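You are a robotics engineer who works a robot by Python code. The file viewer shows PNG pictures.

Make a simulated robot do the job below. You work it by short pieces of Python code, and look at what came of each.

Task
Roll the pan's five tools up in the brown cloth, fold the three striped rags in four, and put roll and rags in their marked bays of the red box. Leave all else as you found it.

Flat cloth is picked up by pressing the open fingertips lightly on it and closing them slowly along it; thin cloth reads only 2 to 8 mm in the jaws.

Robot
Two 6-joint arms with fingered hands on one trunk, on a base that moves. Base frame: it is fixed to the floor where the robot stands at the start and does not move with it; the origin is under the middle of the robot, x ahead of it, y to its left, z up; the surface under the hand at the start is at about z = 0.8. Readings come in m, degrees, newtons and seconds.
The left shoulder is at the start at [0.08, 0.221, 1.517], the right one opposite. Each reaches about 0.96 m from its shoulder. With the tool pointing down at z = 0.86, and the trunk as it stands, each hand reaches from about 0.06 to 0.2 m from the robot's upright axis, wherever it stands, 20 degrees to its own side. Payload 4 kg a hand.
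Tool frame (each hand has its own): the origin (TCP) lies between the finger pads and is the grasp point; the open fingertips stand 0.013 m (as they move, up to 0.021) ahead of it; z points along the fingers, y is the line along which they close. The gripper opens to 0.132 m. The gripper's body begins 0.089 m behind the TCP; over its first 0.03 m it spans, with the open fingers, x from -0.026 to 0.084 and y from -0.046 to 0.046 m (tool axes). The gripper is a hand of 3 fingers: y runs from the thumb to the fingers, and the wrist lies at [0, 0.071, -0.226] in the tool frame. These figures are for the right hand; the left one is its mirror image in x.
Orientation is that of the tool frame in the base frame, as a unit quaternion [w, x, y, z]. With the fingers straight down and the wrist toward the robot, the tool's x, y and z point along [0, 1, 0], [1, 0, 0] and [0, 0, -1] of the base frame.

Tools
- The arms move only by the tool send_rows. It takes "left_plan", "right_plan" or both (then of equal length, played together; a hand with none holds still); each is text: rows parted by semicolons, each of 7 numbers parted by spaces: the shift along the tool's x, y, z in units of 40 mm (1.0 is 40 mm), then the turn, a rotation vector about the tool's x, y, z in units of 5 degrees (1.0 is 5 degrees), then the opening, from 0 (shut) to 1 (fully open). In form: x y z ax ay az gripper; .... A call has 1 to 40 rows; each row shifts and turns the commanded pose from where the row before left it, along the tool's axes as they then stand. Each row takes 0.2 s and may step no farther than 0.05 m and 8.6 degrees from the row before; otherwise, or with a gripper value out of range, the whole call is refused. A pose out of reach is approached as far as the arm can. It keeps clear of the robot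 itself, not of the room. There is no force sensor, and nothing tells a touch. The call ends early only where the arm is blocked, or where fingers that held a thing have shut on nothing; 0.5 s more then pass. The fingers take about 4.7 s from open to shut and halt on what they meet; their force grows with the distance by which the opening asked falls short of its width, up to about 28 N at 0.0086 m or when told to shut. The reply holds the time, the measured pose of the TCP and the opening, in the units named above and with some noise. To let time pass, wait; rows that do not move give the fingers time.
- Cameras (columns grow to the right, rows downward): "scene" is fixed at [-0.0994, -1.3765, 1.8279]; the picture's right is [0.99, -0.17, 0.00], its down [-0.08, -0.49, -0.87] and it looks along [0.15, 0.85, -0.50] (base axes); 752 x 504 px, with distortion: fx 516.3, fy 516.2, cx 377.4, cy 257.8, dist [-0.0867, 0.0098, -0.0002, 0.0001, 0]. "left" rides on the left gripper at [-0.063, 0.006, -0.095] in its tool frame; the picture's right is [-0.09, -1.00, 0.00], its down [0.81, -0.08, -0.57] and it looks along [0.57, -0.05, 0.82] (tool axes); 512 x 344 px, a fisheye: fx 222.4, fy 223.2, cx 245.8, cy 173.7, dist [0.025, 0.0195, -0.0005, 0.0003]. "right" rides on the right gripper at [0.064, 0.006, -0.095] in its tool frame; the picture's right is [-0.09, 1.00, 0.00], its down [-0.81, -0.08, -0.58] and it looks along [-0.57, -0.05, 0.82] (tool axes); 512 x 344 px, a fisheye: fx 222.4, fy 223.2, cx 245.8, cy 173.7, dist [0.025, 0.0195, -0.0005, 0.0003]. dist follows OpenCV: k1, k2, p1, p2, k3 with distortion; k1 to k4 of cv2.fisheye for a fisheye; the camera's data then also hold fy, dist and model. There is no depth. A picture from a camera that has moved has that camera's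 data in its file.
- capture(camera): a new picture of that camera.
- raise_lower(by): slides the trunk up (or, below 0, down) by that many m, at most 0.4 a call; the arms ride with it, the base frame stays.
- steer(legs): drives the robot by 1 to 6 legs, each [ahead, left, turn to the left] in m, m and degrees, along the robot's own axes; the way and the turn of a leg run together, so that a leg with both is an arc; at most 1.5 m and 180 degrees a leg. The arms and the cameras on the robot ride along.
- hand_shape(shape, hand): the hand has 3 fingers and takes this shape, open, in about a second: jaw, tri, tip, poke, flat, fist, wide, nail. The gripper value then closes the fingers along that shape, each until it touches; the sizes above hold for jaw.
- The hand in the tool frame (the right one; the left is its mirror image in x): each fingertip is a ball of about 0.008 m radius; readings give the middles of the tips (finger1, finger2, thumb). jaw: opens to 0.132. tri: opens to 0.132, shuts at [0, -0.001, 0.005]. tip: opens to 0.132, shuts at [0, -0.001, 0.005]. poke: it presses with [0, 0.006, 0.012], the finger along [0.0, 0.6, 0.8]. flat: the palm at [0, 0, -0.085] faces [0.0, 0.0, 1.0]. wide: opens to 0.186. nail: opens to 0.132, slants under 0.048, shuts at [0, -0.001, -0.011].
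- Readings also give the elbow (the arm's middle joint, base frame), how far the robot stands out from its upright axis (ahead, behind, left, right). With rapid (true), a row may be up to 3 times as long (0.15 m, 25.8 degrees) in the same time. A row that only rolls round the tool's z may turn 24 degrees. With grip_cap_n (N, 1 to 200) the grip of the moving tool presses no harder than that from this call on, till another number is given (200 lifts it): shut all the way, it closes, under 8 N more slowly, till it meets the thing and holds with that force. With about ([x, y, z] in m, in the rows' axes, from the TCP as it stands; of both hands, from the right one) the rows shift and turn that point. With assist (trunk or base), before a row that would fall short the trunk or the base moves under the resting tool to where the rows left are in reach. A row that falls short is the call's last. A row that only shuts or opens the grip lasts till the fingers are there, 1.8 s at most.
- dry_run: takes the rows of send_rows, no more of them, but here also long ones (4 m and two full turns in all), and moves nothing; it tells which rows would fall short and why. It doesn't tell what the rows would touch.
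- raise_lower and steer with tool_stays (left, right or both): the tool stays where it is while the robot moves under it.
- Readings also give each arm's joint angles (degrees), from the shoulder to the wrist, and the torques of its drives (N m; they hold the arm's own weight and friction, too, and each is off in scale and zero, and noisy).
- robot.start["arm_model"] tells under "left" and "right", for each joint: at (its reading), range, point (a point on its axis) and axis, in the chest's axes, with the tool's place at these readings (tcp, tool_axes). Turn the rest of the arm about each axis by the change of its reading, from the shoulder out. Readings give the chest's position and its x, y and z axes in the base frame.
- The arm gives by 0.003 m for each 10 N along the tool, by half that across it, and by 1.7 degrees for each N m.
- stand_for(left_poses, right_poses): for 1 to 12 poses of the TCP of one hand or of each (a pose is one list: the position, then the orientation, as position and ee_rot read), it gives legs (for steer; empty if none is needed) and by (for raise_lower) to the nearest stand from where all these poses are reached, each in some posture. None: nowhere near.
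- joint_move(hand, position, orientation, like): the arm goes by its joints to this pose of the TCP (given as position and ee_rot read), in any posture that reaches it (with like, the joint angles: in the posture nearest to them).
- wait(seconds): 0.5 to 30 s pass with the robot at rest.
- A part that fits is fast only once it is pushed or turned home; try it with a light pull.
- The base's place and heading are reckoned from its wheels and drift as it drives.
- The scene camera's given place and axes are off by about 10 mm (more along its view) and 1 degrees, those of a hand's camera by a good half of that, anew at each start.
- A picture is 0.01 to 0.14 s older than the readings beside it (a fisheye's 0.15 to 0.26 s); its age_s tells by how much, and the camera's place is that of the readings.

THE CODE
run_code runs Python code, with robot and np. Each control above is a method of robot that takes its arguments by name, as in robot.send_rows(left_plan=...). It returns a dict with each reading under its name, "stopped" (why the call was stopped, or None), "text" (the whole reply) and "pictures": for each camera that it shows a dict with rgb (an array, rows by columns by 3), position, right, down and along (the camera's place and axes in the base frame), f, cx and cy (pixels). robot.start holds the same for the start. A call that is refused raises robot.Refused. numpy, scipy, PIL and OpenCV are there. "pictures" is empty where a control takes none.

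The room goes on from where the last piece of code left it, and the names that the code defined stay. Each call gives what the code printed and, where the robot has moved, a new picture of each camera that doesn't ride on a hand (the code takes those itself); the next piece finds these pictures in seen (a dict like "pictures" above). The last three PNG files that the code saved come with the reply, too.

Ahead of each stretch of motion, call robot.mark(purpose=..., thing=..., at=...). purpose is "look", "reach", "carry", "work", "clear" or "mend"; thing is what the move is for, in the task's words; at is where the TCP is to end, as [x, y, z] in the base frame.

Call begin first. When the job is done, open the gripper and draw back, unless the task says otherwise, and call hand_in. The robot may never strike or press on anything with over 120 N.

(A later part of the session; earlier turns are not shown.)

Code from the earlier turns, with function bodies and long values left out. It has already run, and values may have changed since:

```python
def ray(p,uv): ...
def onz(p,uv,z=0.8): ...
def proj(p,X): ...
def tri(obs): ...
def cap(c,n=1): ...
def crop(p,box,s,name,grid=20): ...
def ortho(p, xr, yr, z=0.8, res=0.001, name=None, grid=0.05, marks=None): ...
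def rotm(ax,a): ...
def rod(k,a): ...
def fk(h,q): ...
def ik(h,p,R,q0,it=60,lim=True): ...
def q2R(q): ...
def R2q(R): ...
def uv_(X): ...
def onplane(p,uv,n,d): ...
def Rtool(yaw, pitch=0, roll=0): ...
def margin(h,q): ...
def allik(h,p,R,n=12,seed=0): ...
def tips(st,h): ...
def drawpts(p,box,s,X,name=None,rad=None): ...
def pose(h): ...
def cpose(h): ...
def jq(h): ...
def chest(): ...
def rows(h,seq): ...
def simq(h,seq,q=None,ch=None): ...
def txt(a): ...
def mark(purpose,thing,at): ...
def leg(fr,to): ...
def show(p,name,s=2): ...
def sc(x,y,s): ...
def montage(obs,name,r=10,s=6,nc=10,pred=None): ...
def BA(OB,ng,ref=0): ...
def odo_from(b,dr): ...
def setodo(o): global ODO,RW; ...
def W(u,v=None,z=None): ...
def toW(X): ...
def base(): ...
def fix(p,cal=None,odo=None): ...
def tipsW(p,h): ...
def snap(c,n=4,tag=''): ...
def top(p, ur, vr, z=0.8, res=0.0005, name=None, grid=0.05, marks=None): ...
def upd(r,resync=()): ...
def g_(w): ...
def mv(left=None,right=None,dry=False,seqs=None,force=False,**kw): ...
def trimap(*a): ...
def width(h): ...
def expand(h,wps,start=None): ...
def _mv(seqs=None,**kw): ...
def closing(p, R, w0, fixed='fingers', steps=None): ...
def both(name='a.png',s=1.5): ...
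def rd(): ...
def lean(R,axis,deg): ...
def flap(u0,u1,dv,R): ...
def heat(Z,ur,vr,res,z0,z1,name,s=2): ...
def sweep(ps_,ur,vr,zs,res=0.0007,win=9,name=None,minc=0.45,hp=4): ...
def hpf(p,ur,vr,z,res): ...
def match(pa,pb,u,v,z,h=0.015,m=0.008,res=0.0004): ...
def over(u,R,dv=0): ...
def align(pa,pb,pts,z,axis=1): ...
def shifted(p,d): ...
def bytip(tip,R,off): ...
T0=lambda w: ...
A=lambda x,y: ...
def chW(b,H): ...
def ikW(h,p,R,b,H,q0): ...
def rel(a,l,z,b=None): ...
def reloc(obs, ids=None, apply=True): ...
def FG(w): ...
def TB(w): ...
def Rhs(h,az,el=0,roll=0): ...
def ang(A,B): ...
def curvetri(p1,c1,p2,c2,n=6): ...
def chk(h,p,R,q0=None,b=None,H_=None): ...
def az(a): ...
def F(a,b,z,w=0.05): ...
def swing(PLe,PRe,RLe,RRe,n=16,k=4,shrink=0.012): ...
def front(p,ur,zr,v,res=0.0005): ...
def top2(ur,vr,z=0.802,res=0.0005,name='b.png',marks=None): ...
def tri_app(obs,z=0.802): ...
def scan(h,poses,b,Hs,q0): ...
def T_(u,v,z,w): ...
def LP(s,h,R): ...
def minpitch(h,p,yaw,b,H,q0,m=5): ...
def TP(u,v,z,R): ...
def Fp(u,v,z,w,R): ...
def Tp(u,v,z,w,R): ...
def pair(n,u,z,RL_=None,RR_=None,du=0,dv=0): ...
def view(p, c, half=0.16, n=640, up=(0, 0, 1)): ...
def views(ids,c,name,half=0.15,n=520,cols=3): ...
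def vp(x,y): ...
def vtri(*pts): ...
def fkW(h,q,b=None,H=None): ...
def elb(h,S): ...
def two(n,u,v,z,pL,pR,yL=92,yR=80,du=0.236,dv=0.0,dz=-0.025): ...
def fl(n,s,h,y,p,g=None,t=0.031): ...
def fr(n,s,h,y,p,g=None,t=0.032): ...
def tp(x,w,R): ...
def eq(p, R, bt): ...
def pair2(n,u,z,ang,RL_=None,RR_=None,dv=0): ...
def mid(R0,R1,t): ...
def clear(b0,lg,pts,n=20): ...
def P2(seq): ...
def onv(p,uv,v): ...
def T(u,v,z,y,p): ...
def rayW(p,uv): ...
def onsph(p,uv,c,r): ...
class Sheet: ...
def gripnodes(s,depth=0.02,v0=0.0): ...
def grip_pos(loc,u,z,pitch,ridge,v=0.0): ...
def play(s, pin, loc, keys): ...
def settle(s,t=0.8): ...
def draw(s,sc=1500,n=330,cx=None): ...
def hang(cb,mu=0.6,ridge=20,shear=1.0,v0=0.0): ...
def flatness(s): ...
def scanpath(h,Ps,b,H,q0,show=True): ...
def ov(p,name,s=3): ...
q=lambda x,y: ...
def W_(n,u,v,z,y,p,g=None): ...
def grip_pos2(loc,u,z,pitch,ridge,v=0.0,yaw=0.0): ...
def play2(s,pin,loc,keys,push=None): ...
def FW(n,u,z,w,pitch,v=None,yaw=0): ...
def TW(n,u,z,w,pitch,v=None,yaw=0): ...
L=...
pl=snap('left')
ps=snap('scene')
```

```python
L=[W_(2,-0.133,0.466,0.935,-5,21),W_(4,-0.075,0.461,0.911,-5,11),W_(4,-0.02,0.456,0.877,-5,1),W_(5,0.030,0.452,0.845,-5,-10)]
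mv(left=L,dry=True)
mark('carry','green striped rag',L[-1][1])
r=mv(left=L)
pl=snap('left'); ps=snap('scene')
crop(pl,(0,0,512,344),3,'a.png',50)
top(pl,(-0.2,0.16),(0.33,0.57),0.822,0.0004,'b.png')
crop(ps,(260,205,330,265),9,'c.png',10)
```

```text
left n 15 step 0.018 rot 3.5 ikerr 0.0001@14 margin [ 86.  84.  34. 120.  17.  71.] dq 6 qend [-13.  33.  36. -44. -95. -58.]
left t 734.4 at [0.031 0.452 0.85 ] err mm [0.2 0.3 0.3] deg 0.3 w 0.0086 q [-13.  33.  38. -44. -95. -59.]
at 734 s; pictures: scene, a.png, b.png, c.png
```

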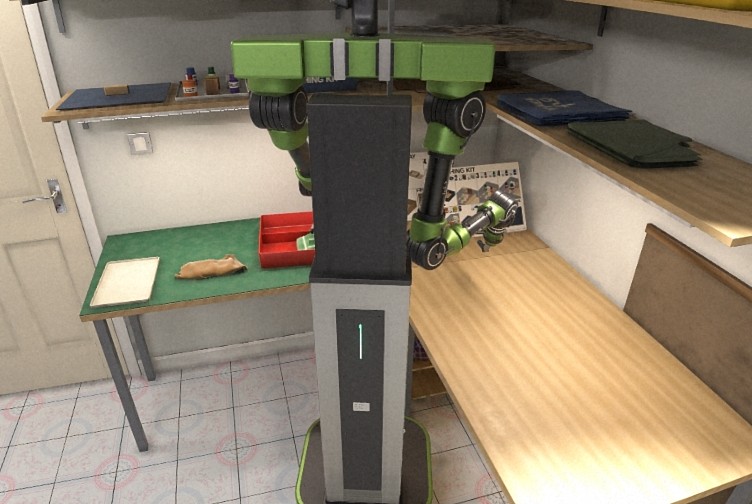

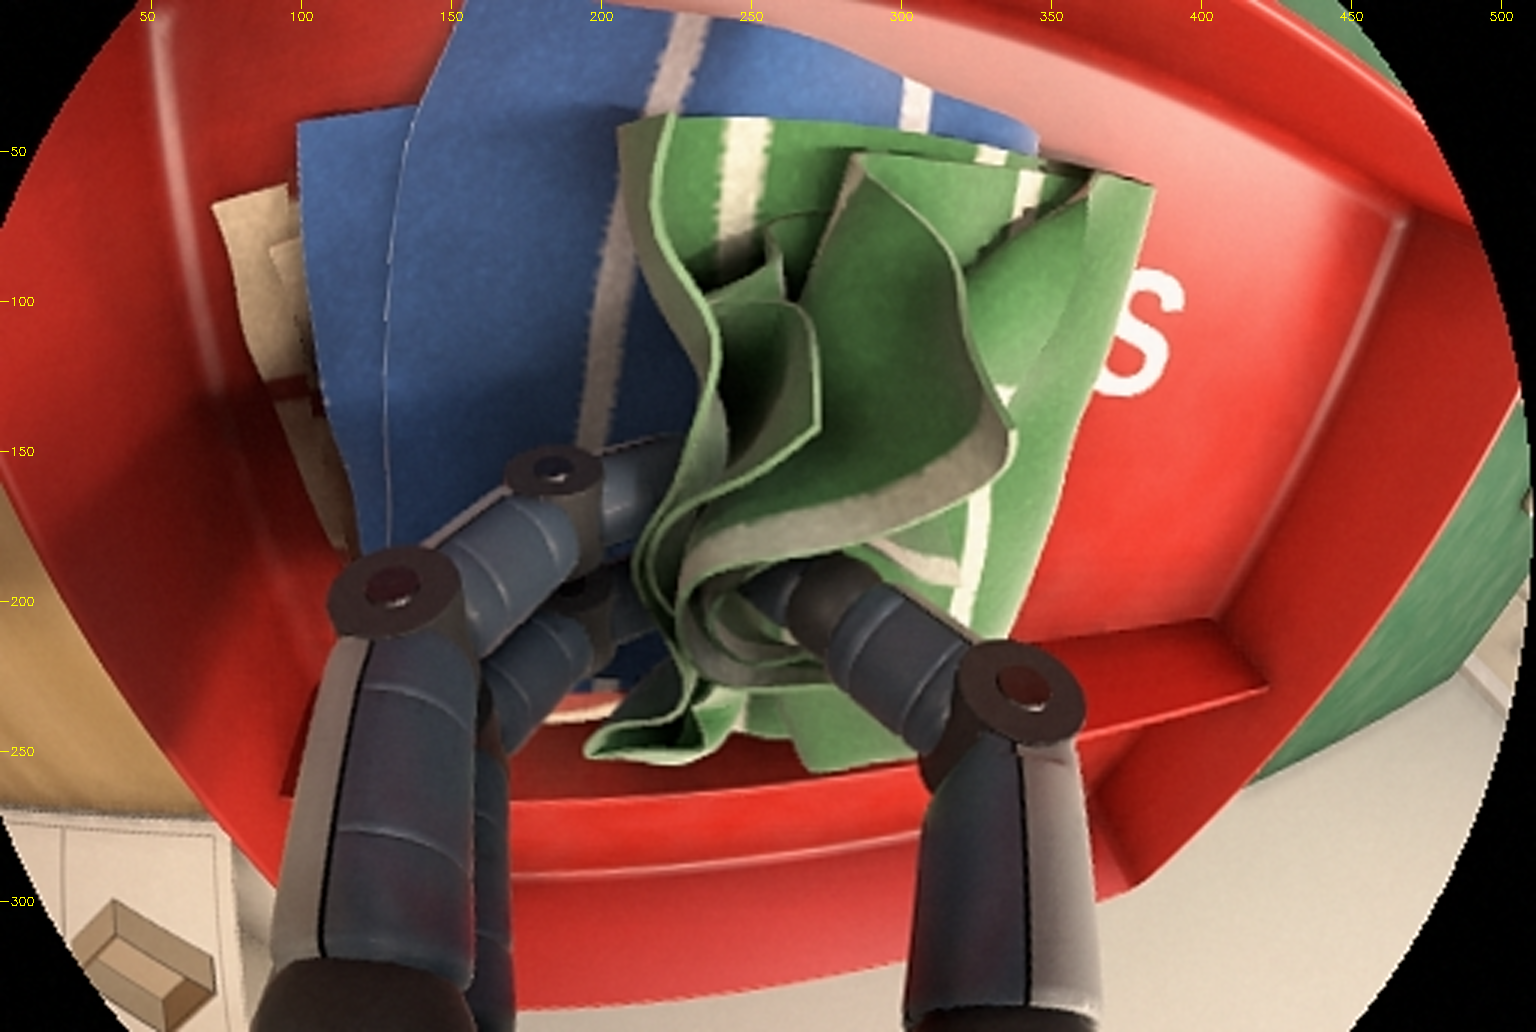

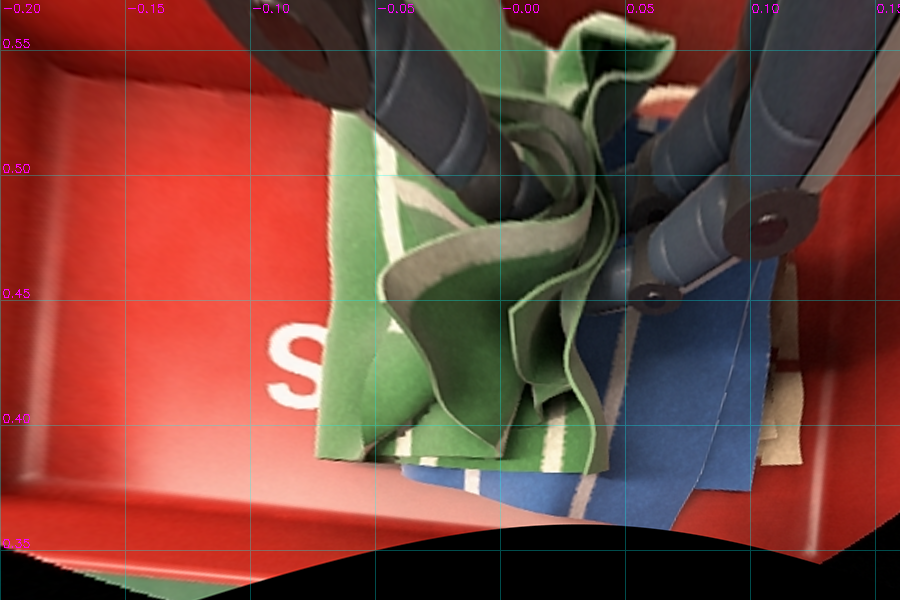

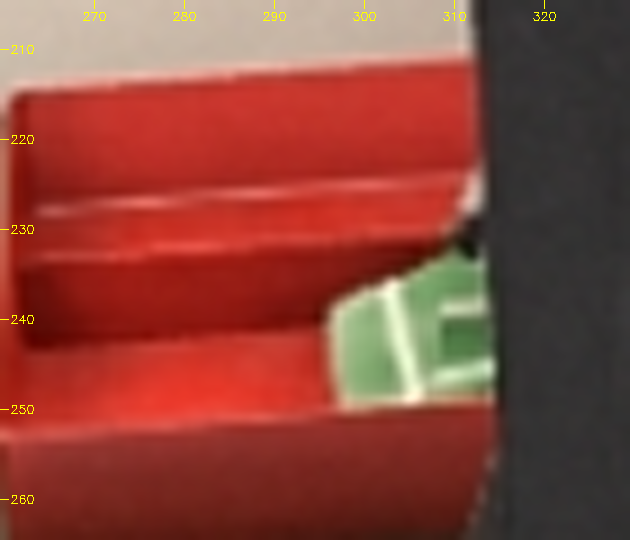

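```python
p,R=cpose('left'); th=p+R@np.array(TB(0)); print(th)
L=[TW(4,0.014,0.842,0.026,14,0.455,-5),TW(3,0.034,0.839,0.026,23,0.426,-5),TW(4,0.062,0.838,0.026,28,0.392,-5),TW(4,0.035,0.915,0.026,25,0.445,-5)]
for n,p,R,g in L: print((p+R@np.array([-0.028,0.062,-0.04])).round(3),(p+R@np.array([-0.084,-0.02,-0.089])).round(3),(p+R@np.array([-0.012,-0.062,-0.035])).round(3))
mv(left=L,dry=True)
mark('work','green striped rag',L[2][1])
try: r=mv(left=L)
except RuntimeError as e: print(e)
pl=snap('left'); ps=snap('scene')
crop(pl,(0,0,512,344),3,'a.png',50)
top(pl,(-0.2,0.16),(0.33,0.57),0.822,0.0004,'b.png')
```

```text
[0.021 0.453 0.848]
[0.082 0.421 0.905] [-0.014  0.373  0.933] [-0.035  0.447  0.87 ]
[0.091 0.393 0.912] [-0.008  0.345  0.925] [-0.019  0.419  0.859]
[0.113 0.359 0.916] [0.013 0.312 0.921] [0.008 0.385 0.854]
[0.09  0.412 0.99 ] [-0.01   0.365  1.   ] [-0.019  0.438  0.933]
left n 15 step 0.032 rot 6.0 ikerr 0.0001@0 margin [ 96.  78.  43. 124.  16.  93.] dq 7 qend [ -1.  19.  77. -15. -99. -79.]
left t 738.0 at [0.053 0.444 0.928] err mm [-0.   0.3  0.3] deg 0.1 w 0.0265 q [ -1.  18.  78. -15. -99. -79.]
at 738 s; pictures: scene, a.png, b.png
```

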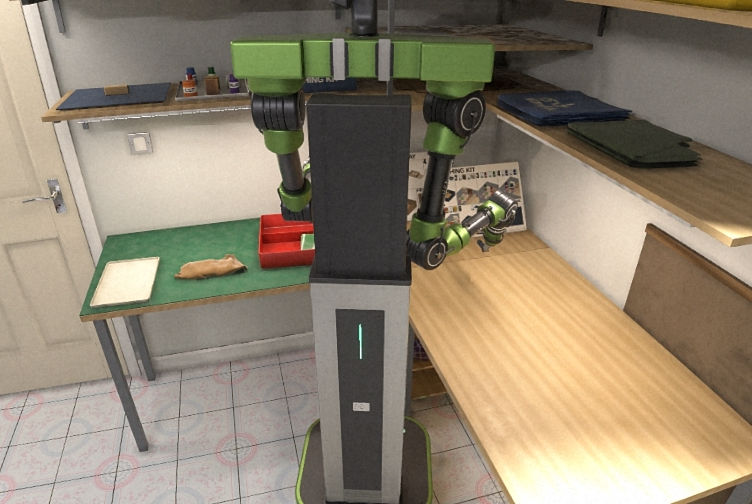

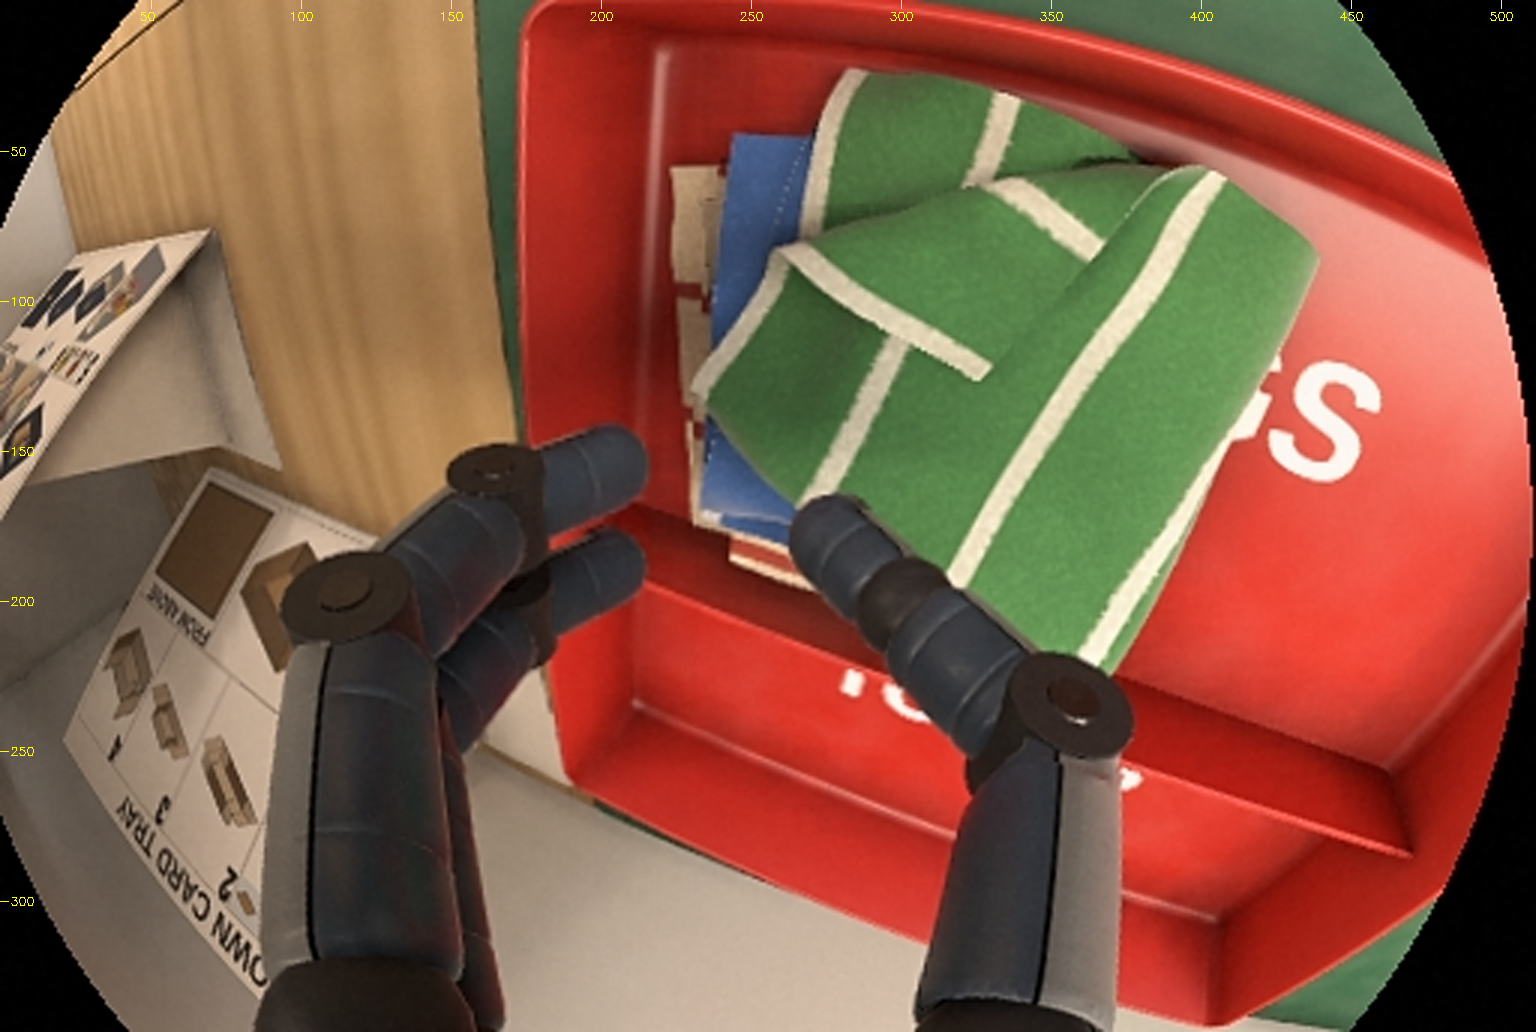

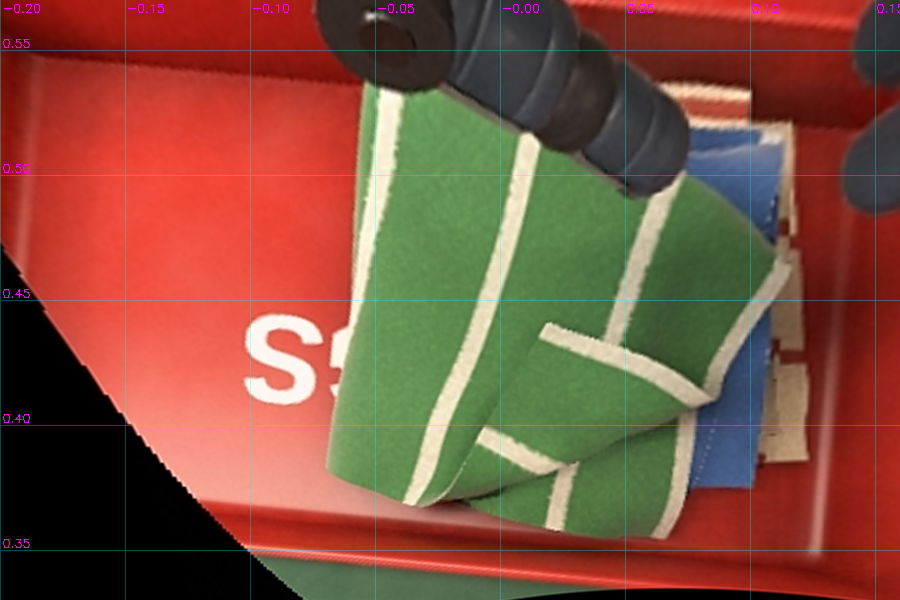

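```python
pG0=pl
L=[W_(9,0.095,0.455,0.905,62,26,g_(0.03))]
mv(left=L,dry=True)
mark('mend','green striped rag',L[-1][1])
r=mv(left=L)
pl=snap('left')
crop(pl,(0,0,512,344),3,'a.png',50)
views([pG0,pl],(0.04,0.45,0.825),'b.png',half=0.13,n=780,cols=2)
```

```text
left n 9 step 0.006 rot 7.4 ikerr 0.0000@7 margin [ 99.  84.  69. 150.   8. 101.] dq 9 qend [  -8.   18.   74.   -1. -107.   -3.]
left t 740.4 at [0.094 0.453 0.91 ] err mm [0.3 0.2 0.3] deg 0.5 w 0.0296 q [  -8.   18.   75.   -1. -108.   -3.]
at 740 s; pictures: scene, a.png, b.png
```

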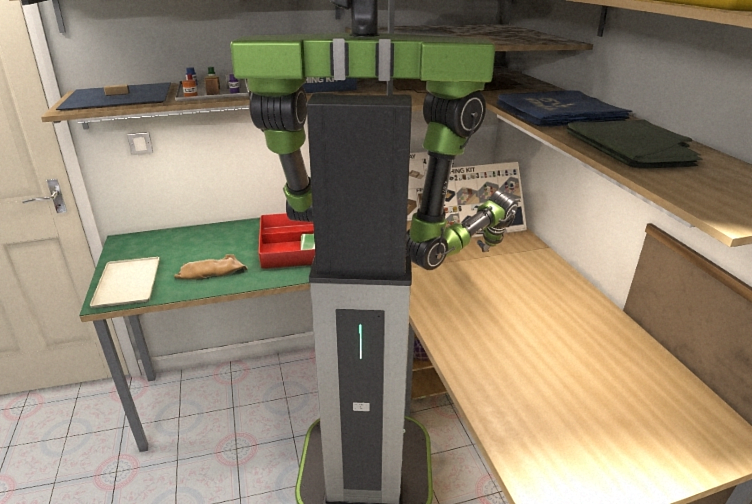

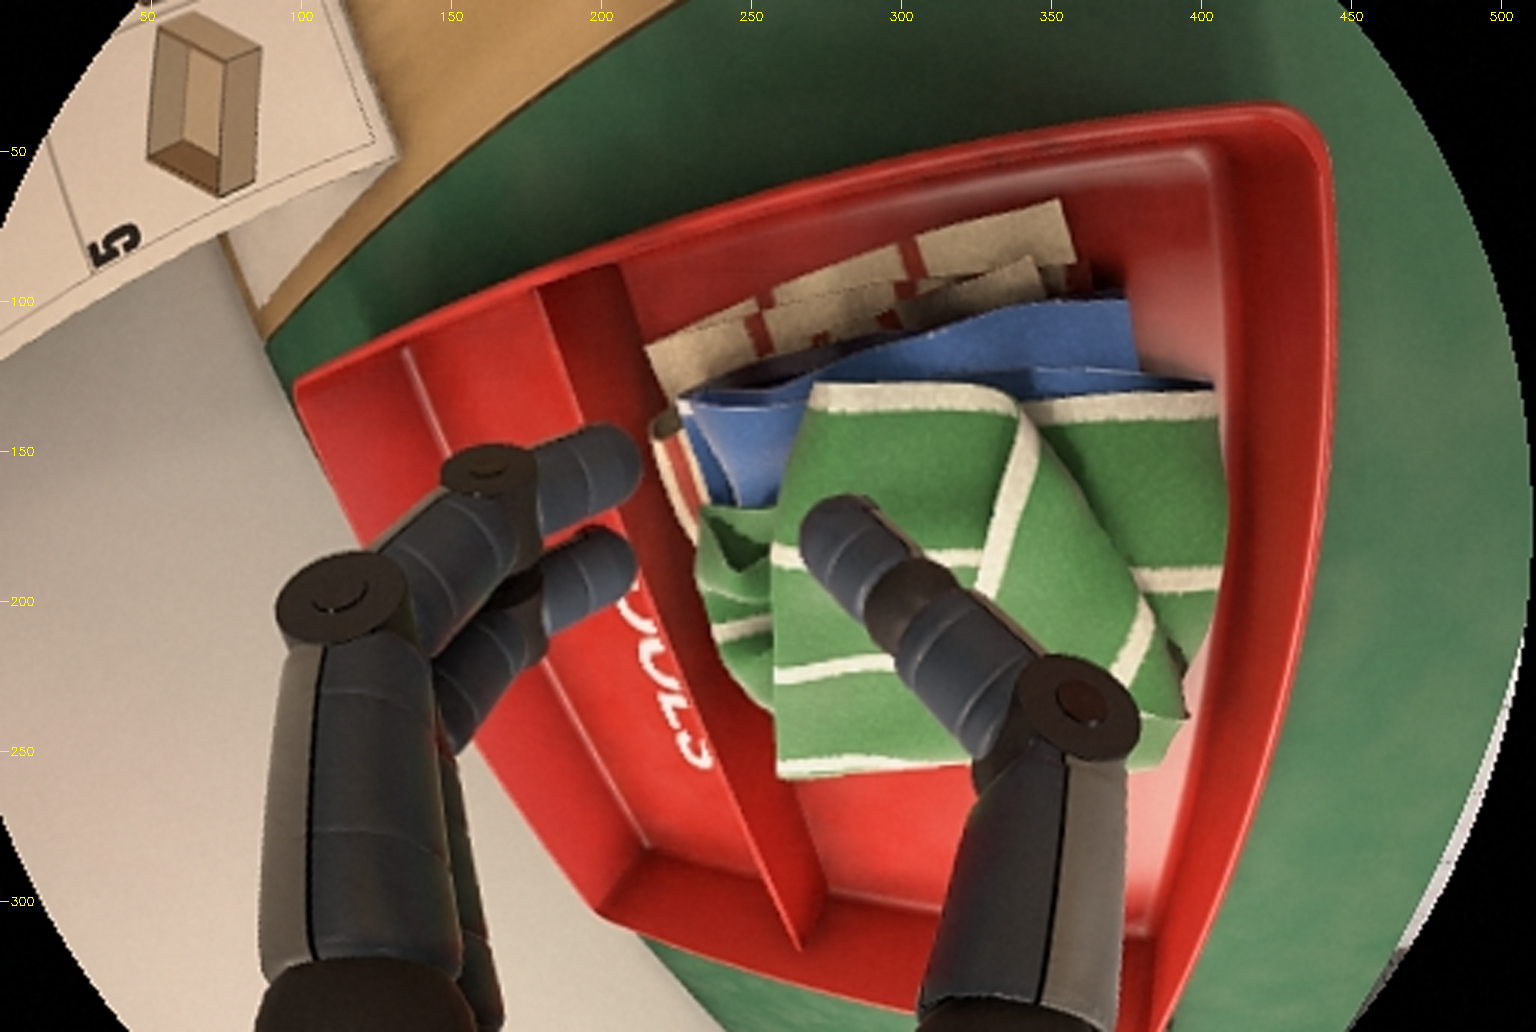

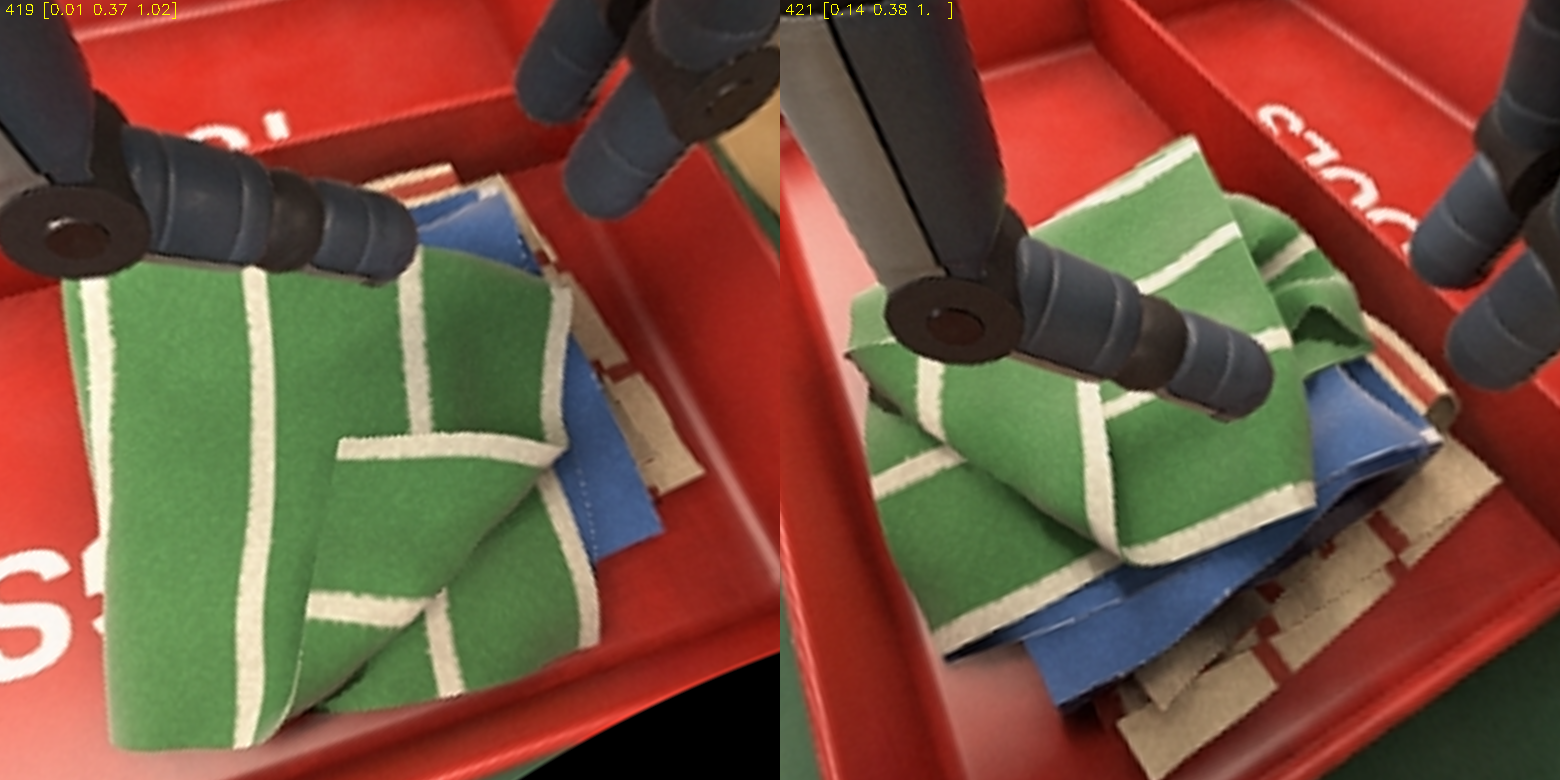

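```python
pG1=pl
for nm,a,b in [('top far corner',(570,288),(1313,508)),('dogear apex',(565,447),(1125,560)),('2nd near corner',(597,645),(945,655)),('stripe3 far',(410,250),(1289,338)),('fold near',(113,747),(850,300)),('dogear stripe',(437,598),(940,440)),('blue near corner',(663,535),(1058,705)),('cream corner',(705,475),(1152,779)),('blue far',(495,185),(1438,440))]:
    print(nm,vtri(a,b))
for uv in [(234,169),(232,190),(238,212),(258,237),(259,259),(258,226)]:
    print(uv,onz(pl,uv,0.83),onz(pl,uv,0.845))
top(pl,(-0.12,0.16),(0.33,0.57),0.83,0.0003,'a.png')
```

```text
top far corner (array([0.104, 0.453, 0.845]), [[0.0, -0.1], [-0.1, 0.0]])
dogear apex (array([0.083, 0.408, 0.829]), [[0.0, -1.4], [-1.5, 0.4]])
2nd near corner (array([0.07 , 0.352, 0.805]), [[-0.0, -0.2], [-0.2, 0.0]])
stripe3 far (array([0.06 , 0.48 , 0.852]), [[0.2, -0.7], [-0.7, 0.3]])
fold near (array([-0.071,  0.378,  0.815]), [[0.6, -5.4], [-3.8, 0.7]])
dogear stripe (array([0.026, 0.381, 0.84 ]), [[0.0, -2.3], [-2.1, 0.4]])
blue near corner (array([0.102, 0.374, 0.817]), [[-0.0, -0.1], [-0.1, 0.0]])
cream corner (array([0.129, 0.386, 0.81 ]), [[-0.0, -0.2], [-0.3, 0.1]])
blue far (array([0.105, 0.505, 0.835]), [[0.4, -1.6], [-1.8, 0.7]])
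(234, 169) [[0.066 0.514 0.83 ]] [[0.073 0.502 0.845]]
(232, 190) [[0.042 0.528 0.83 ]] [[0.051 0.515 0.845]]
(238, 212) [[0.012 0.533 0.83 ]] [[0.023 0.52  0.845]]
(258, 237) [[-0.027  0.52   0.83 ]] [[-0.012  0.508  0.845]]
(259, 259) [[-0.069  0.534  0.83 ]] [[-0.051  0.52   0.845]]
(258, 226) [[-0.009  0.514  0.83 ]] [[0.004 0.502 0.845]]
at 740 s; pictures: a.png
```

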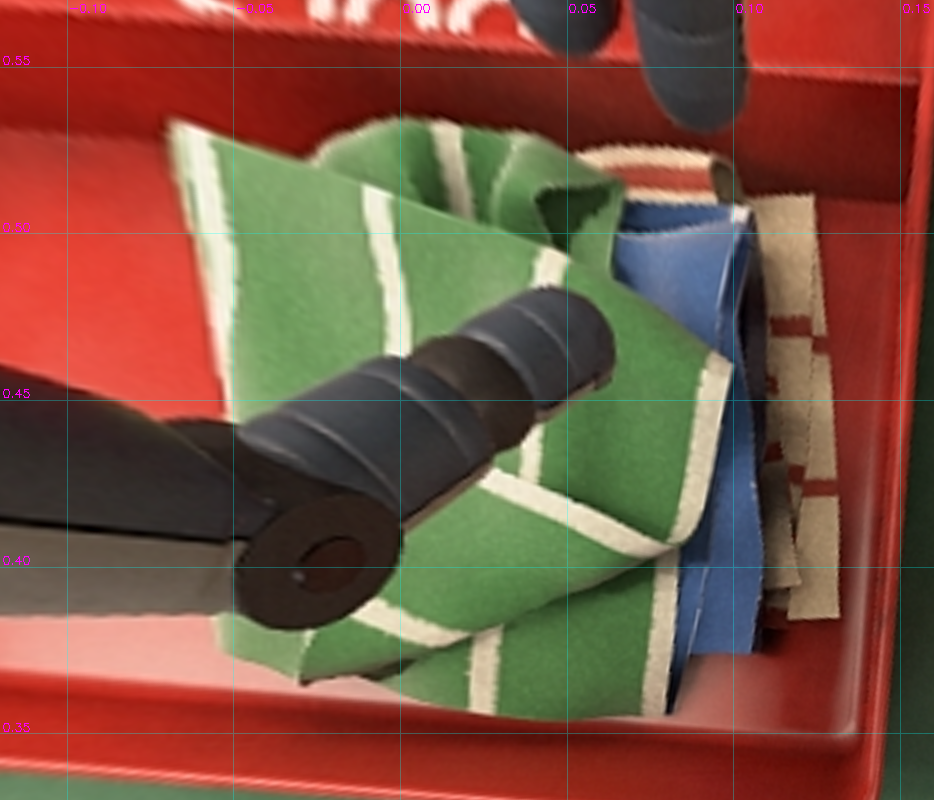

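```python
L=[W_(4,0.081,0.457,0.852,62,10,g_(0.03)),W_(2,0.081,0.457,0.8395,62,7),W_(7,0.081,0.457,0.8405,62,7,0.0),(1,None,None,None)]
mv(left=L,dry=True)
```

```text
left n 14 step 0.016 rot 4.0 ikerr 0.0001@4 margin [100.  82.  22. 162.   7. 168.] dq 11 qend [ -7.  41.  25.  -2. -99.  -4.]
at 740 s; pictures: scene
```

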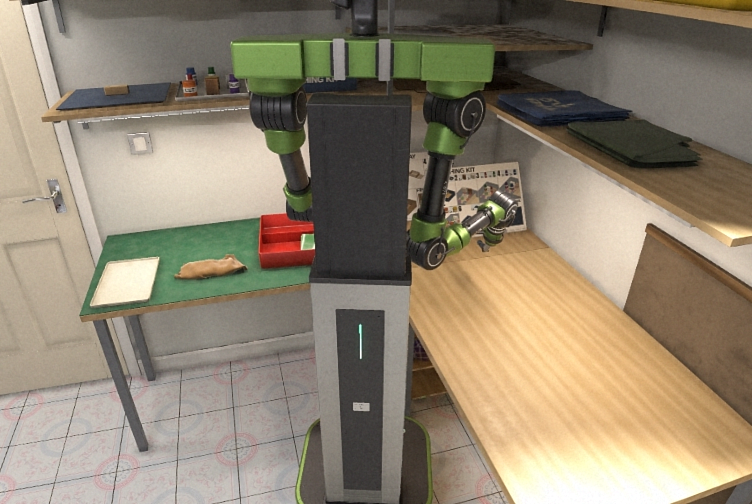

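```python
mark('mend','green striped rag',L[1][1])
r=mv(left=L[:2]); rd()
pl=snap('left')
crop(pl,(130,60,400,280),5,'a.png',20)
```

```text
left t 742.3 at [0.081 0.457 0.845] err mm [0.6 0.4 0.2] deg 0.2 w 0.0296 q [  -7.   40.   27.   -2. -100.   -4.]
left tipsW [[0.1032, 0.4713, 0.8429], [0.0811, 0.4832, 0.8432], [0.0697, 0.4362, 0.8367]] tool [[-0.0124, 0.0226, 0.0046], [0.0127, 0.0227, 0.0043], [0.0005, -0.0245, 0.0051]] tq [-0.03, 19.72, -0.56, 5.73, -0.04, -0.41, -0.04]
right tipsW [[0.5231, 0.1138, 0.9926], [0.5479, 0.1127, 0.9921], [0.5342, 0.0916, 0.9626]] tool [[0.0121, 0.0182, 0.0044], [-0.0127, 0.018, 0.005], [-0.0003, -0.0187, 0.004]] tq [2.81, 4.42, 0.15, 6.03, -0.04, -0.11, -0.03]
at 742 s; pictures: scene, a.png
```

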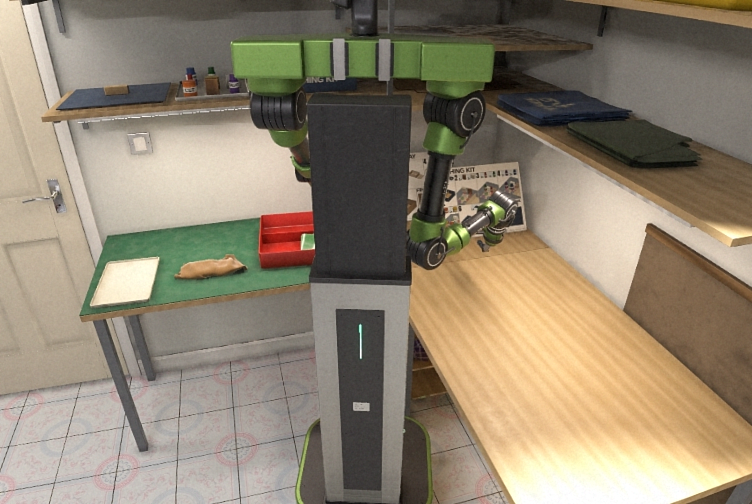

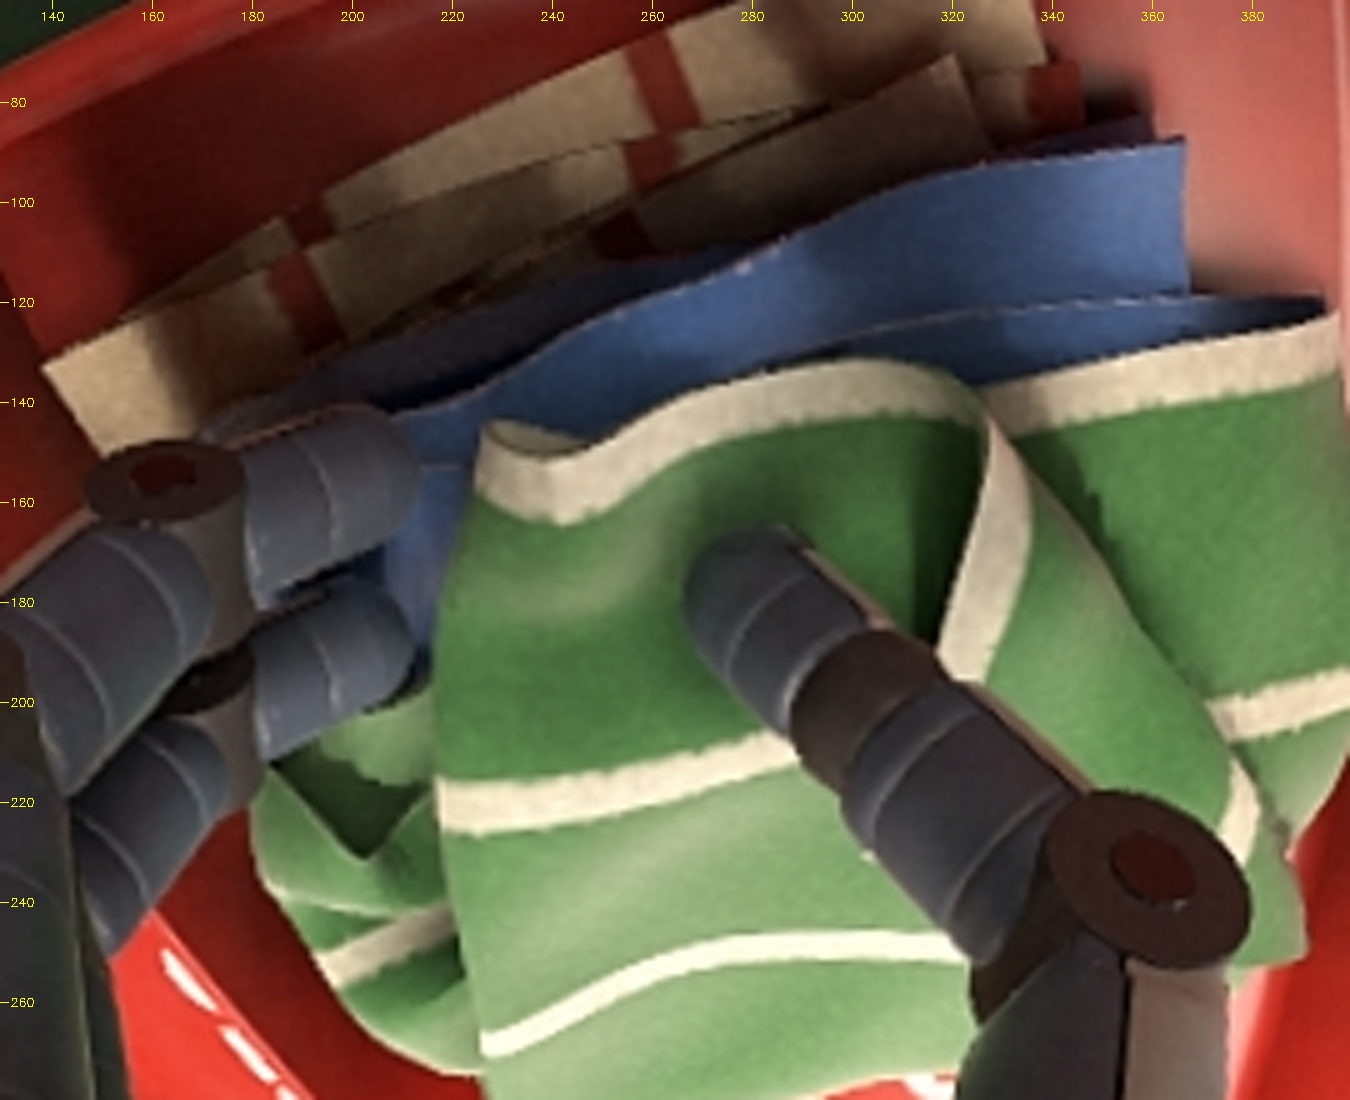

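```python
L=[W_(7,0.081,0.456,0.8385,62,7,0.0),(1,None,None,None)]
r=mv(left=L,grip_cap_n=12); rd()
pl=snap('left')
crop(pl,(130,60,400,280),5,'a.png',20)
```

```text
left t 746.7 at [0.081 0.456 0.844] err mm [0.4 0.2 0.1] deg 0.2 w 0.0 q [  -7.   40.   28.   -2. -100.   -4.]
left tipsW [[0.0935, 0.4546, 0.8388], [0.0727, 0.4671, 0.8396], [0.0781, 0.45, 0.8377]] tool [[-0.0114, 0.0043, 0.0054], [0.0128, 0.0056, 0.0047], [0.0, -0.0071, 0.0051]] tq [-0.35, 18.96, -0.56, 6.25, 0.04, -0.51, 0.01]
right tipsW [[0.5232, 0.1139, 0.9925], [0.548, 0.1128, 0.992], [0.5343, 0.0917, 0.9625]] tool [[0.0121, 0.0182, 0.0044], [-0.0127, 0.018, 0.005], [-0.0003, -0.0187, 0.004]] tq [3.06, 4.36, 0.01, 6.2, 0.05, -0.08, -0.04]
at 747 s; pictures: scene, a.png
```

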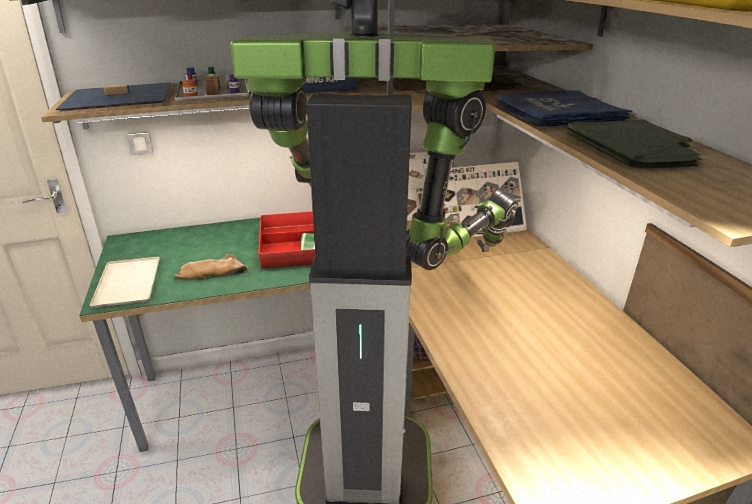

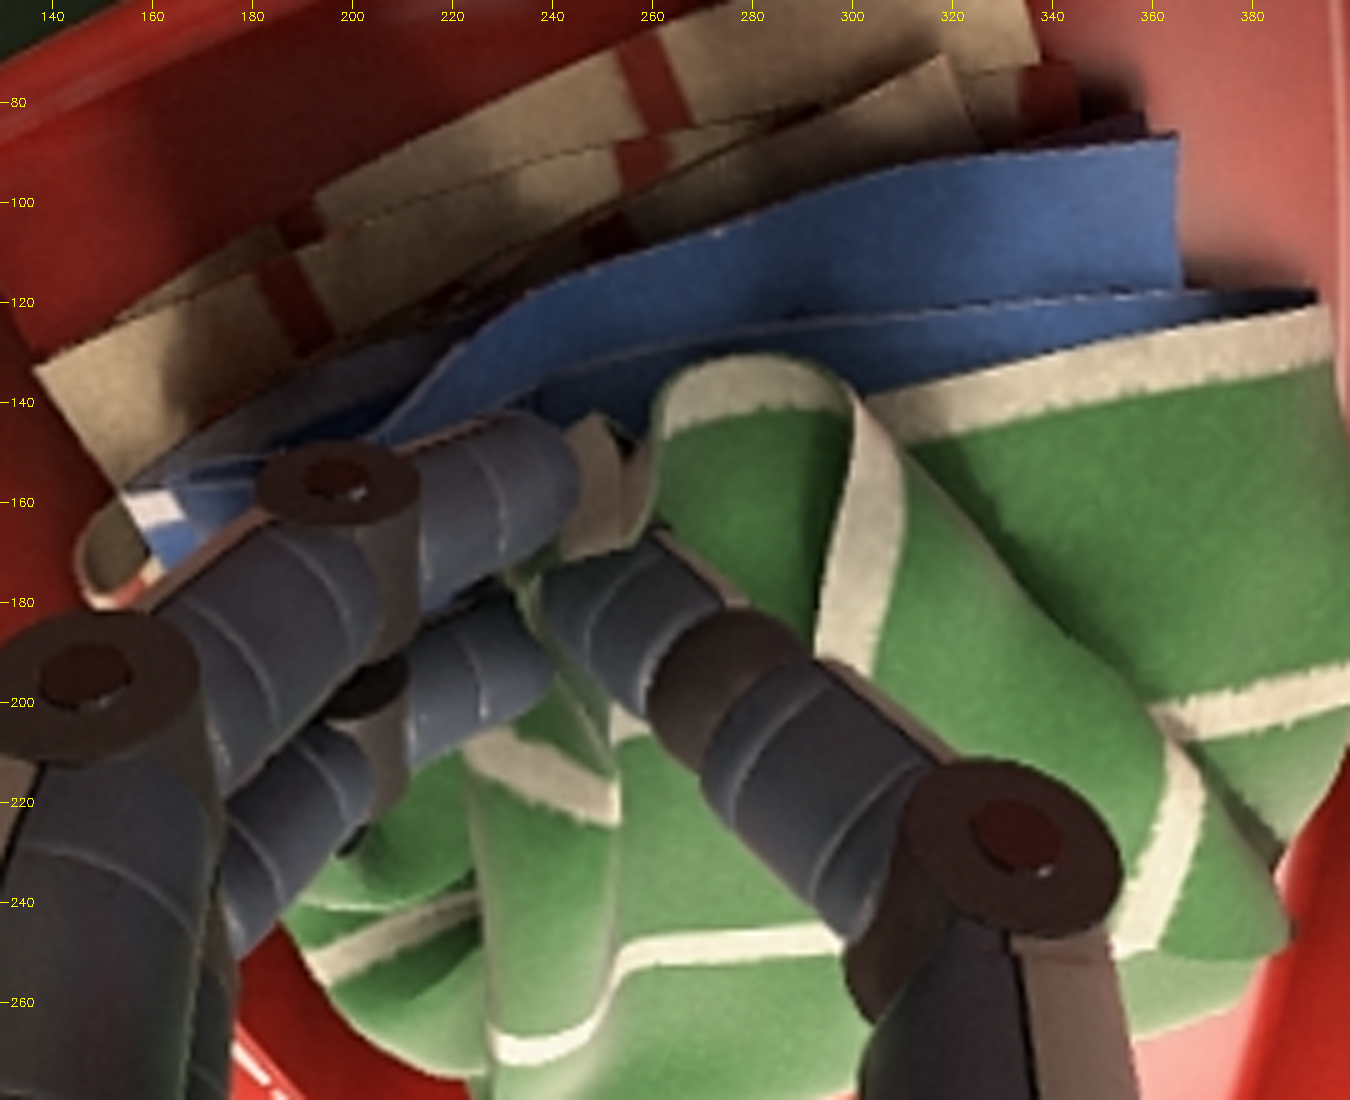

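```python
L=[W_(3,0.078,0.468,0.852,68,13),W_(5,0.064,0.503,0.853,80,22)]
mv(left=L,dry=True)
mark('mend','green striped rag',L[-1][1])
r=mv(left=L)
pl=snap('left')
crop(pl,(100,30,460,300),4,'a.png',20)
top(pl,(-0.12,0.16),(0.33,0.57),0.83,0.0003,'b.png')
```

```text
left n 8 step 0.009 rot 3.0 ikerr 0.0000@0 margin [101.  87.  31. 161.  12. 161.] dq 6 qend [ -3.  30.  48.   3. -96.  11.]
left t 748.8 at [0.063 0.501 0.859] err mm [-0.5  0.2  1.3] deg 0.2 w 0.0 q [ -4.  29.  50.   3. -96.  11.]
at 749 s; pictures: scene, a.png, b.png
```

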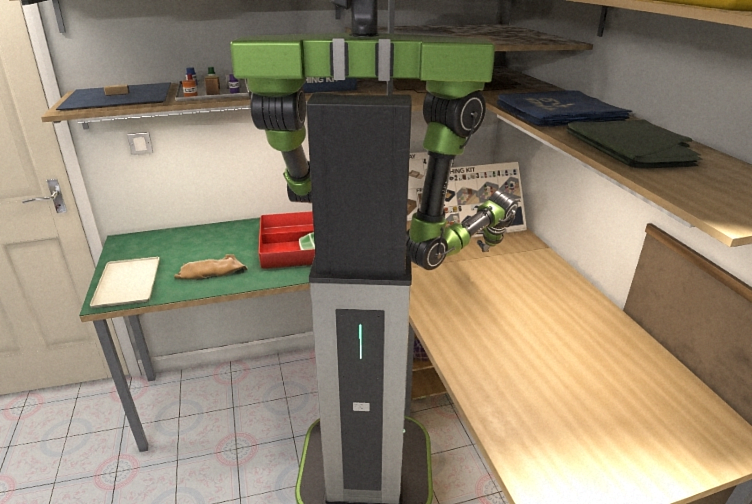

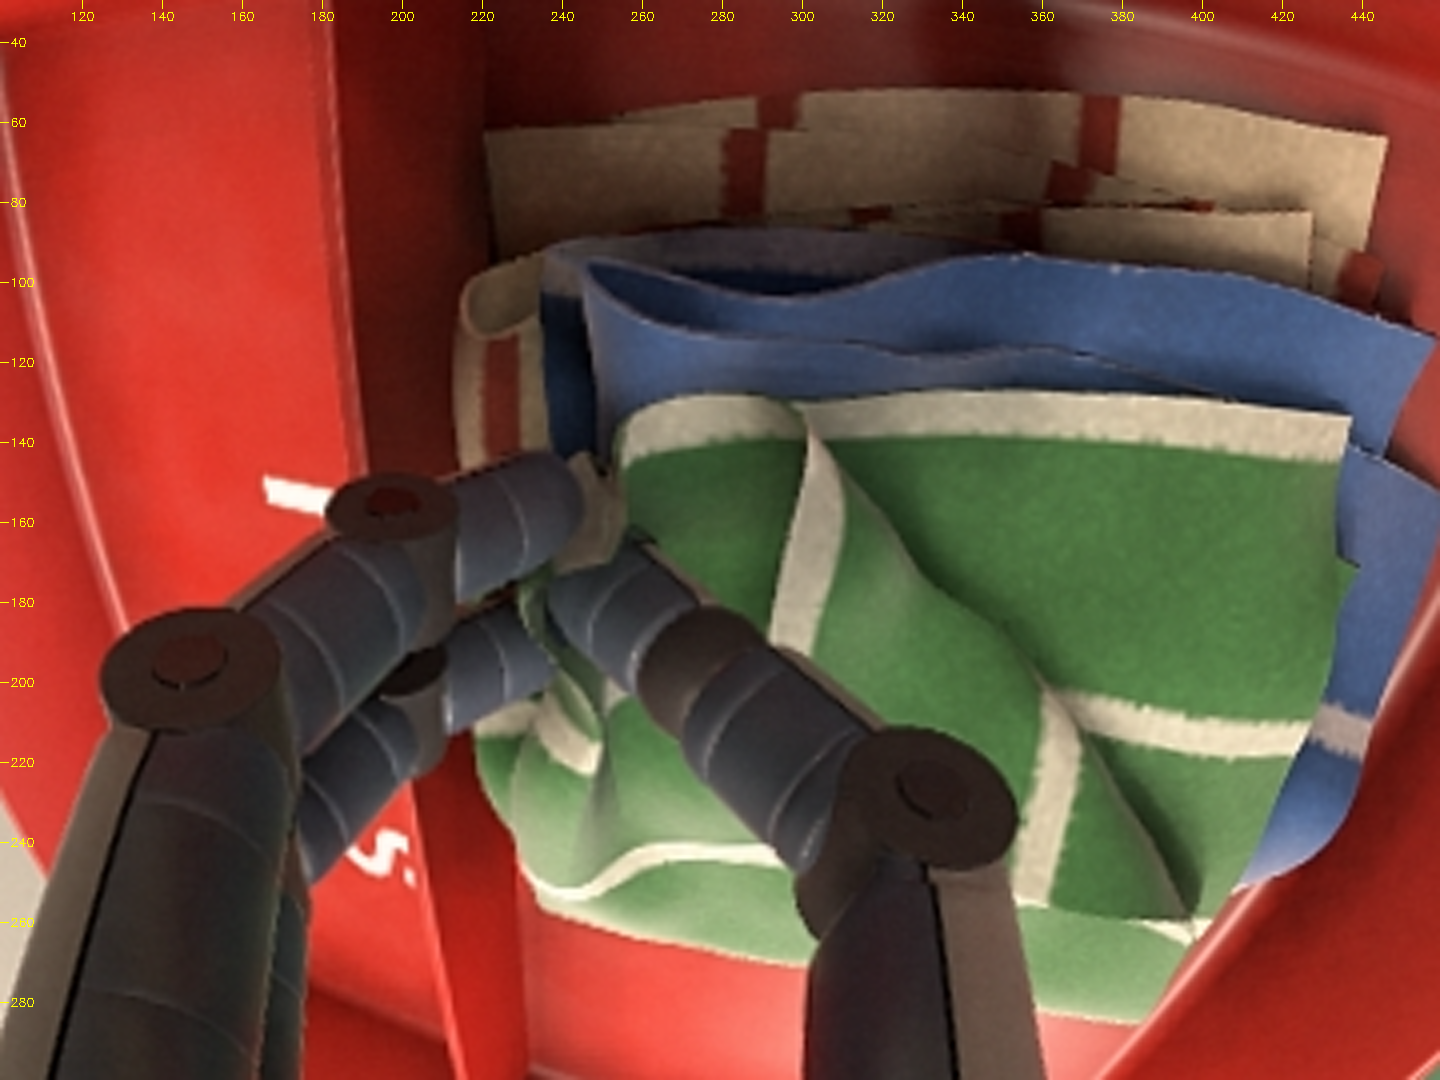

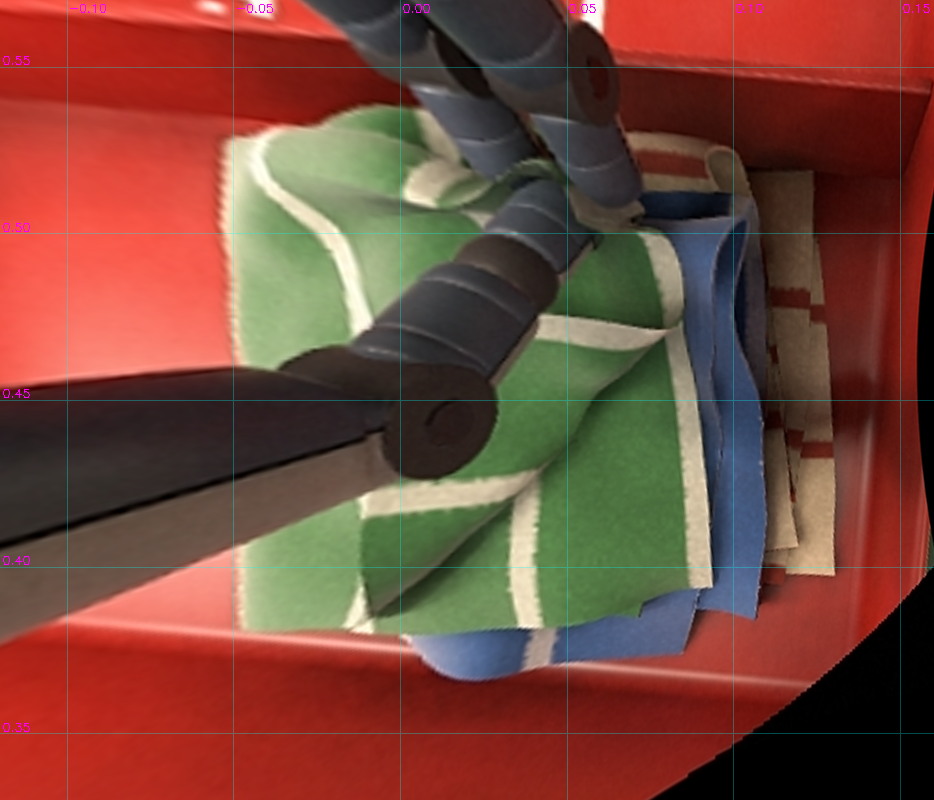

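```python
p,R=cpose('left'); th=p+R@np.array(TB(0)); print(th)
L=[TW(4,th[0],th[2]-0.001,0.02,22,th[1],80),W_(4,0.045,0.505,0.905,85,24,g_(0.024))]
mv(left=L,dry=True)
mark('mend','green striped rag',L[-1][1])
try: r=mv(left=L)
except RuntimeError as e: print(e)
pl=snap('left'); pG2=pl
crop(pl,(100,30,460,300),4,'a.png',20)
top(pl,(-0.12,0.16),(0.33,0.57),0.835,0.0003,'b.png')
```

```text
[0.062 0.494 0.851]
left n 8 step 0.018 rot 1.3 ikerr 0.0001@1 margin [104.  91.  43. 160.  10. 157.] dq 7 qend [  -2.   25.   65.    4. -105.   15.]
left t 751.6 at [0.045 0.503 0.91 ] err mm [0.3 0.4 0.7] deg 0.4 w 0.0254 q [  -2.   25.   66.    4. -106.   15.]
at 752 s; pictures: scene, a.png, b.png
```

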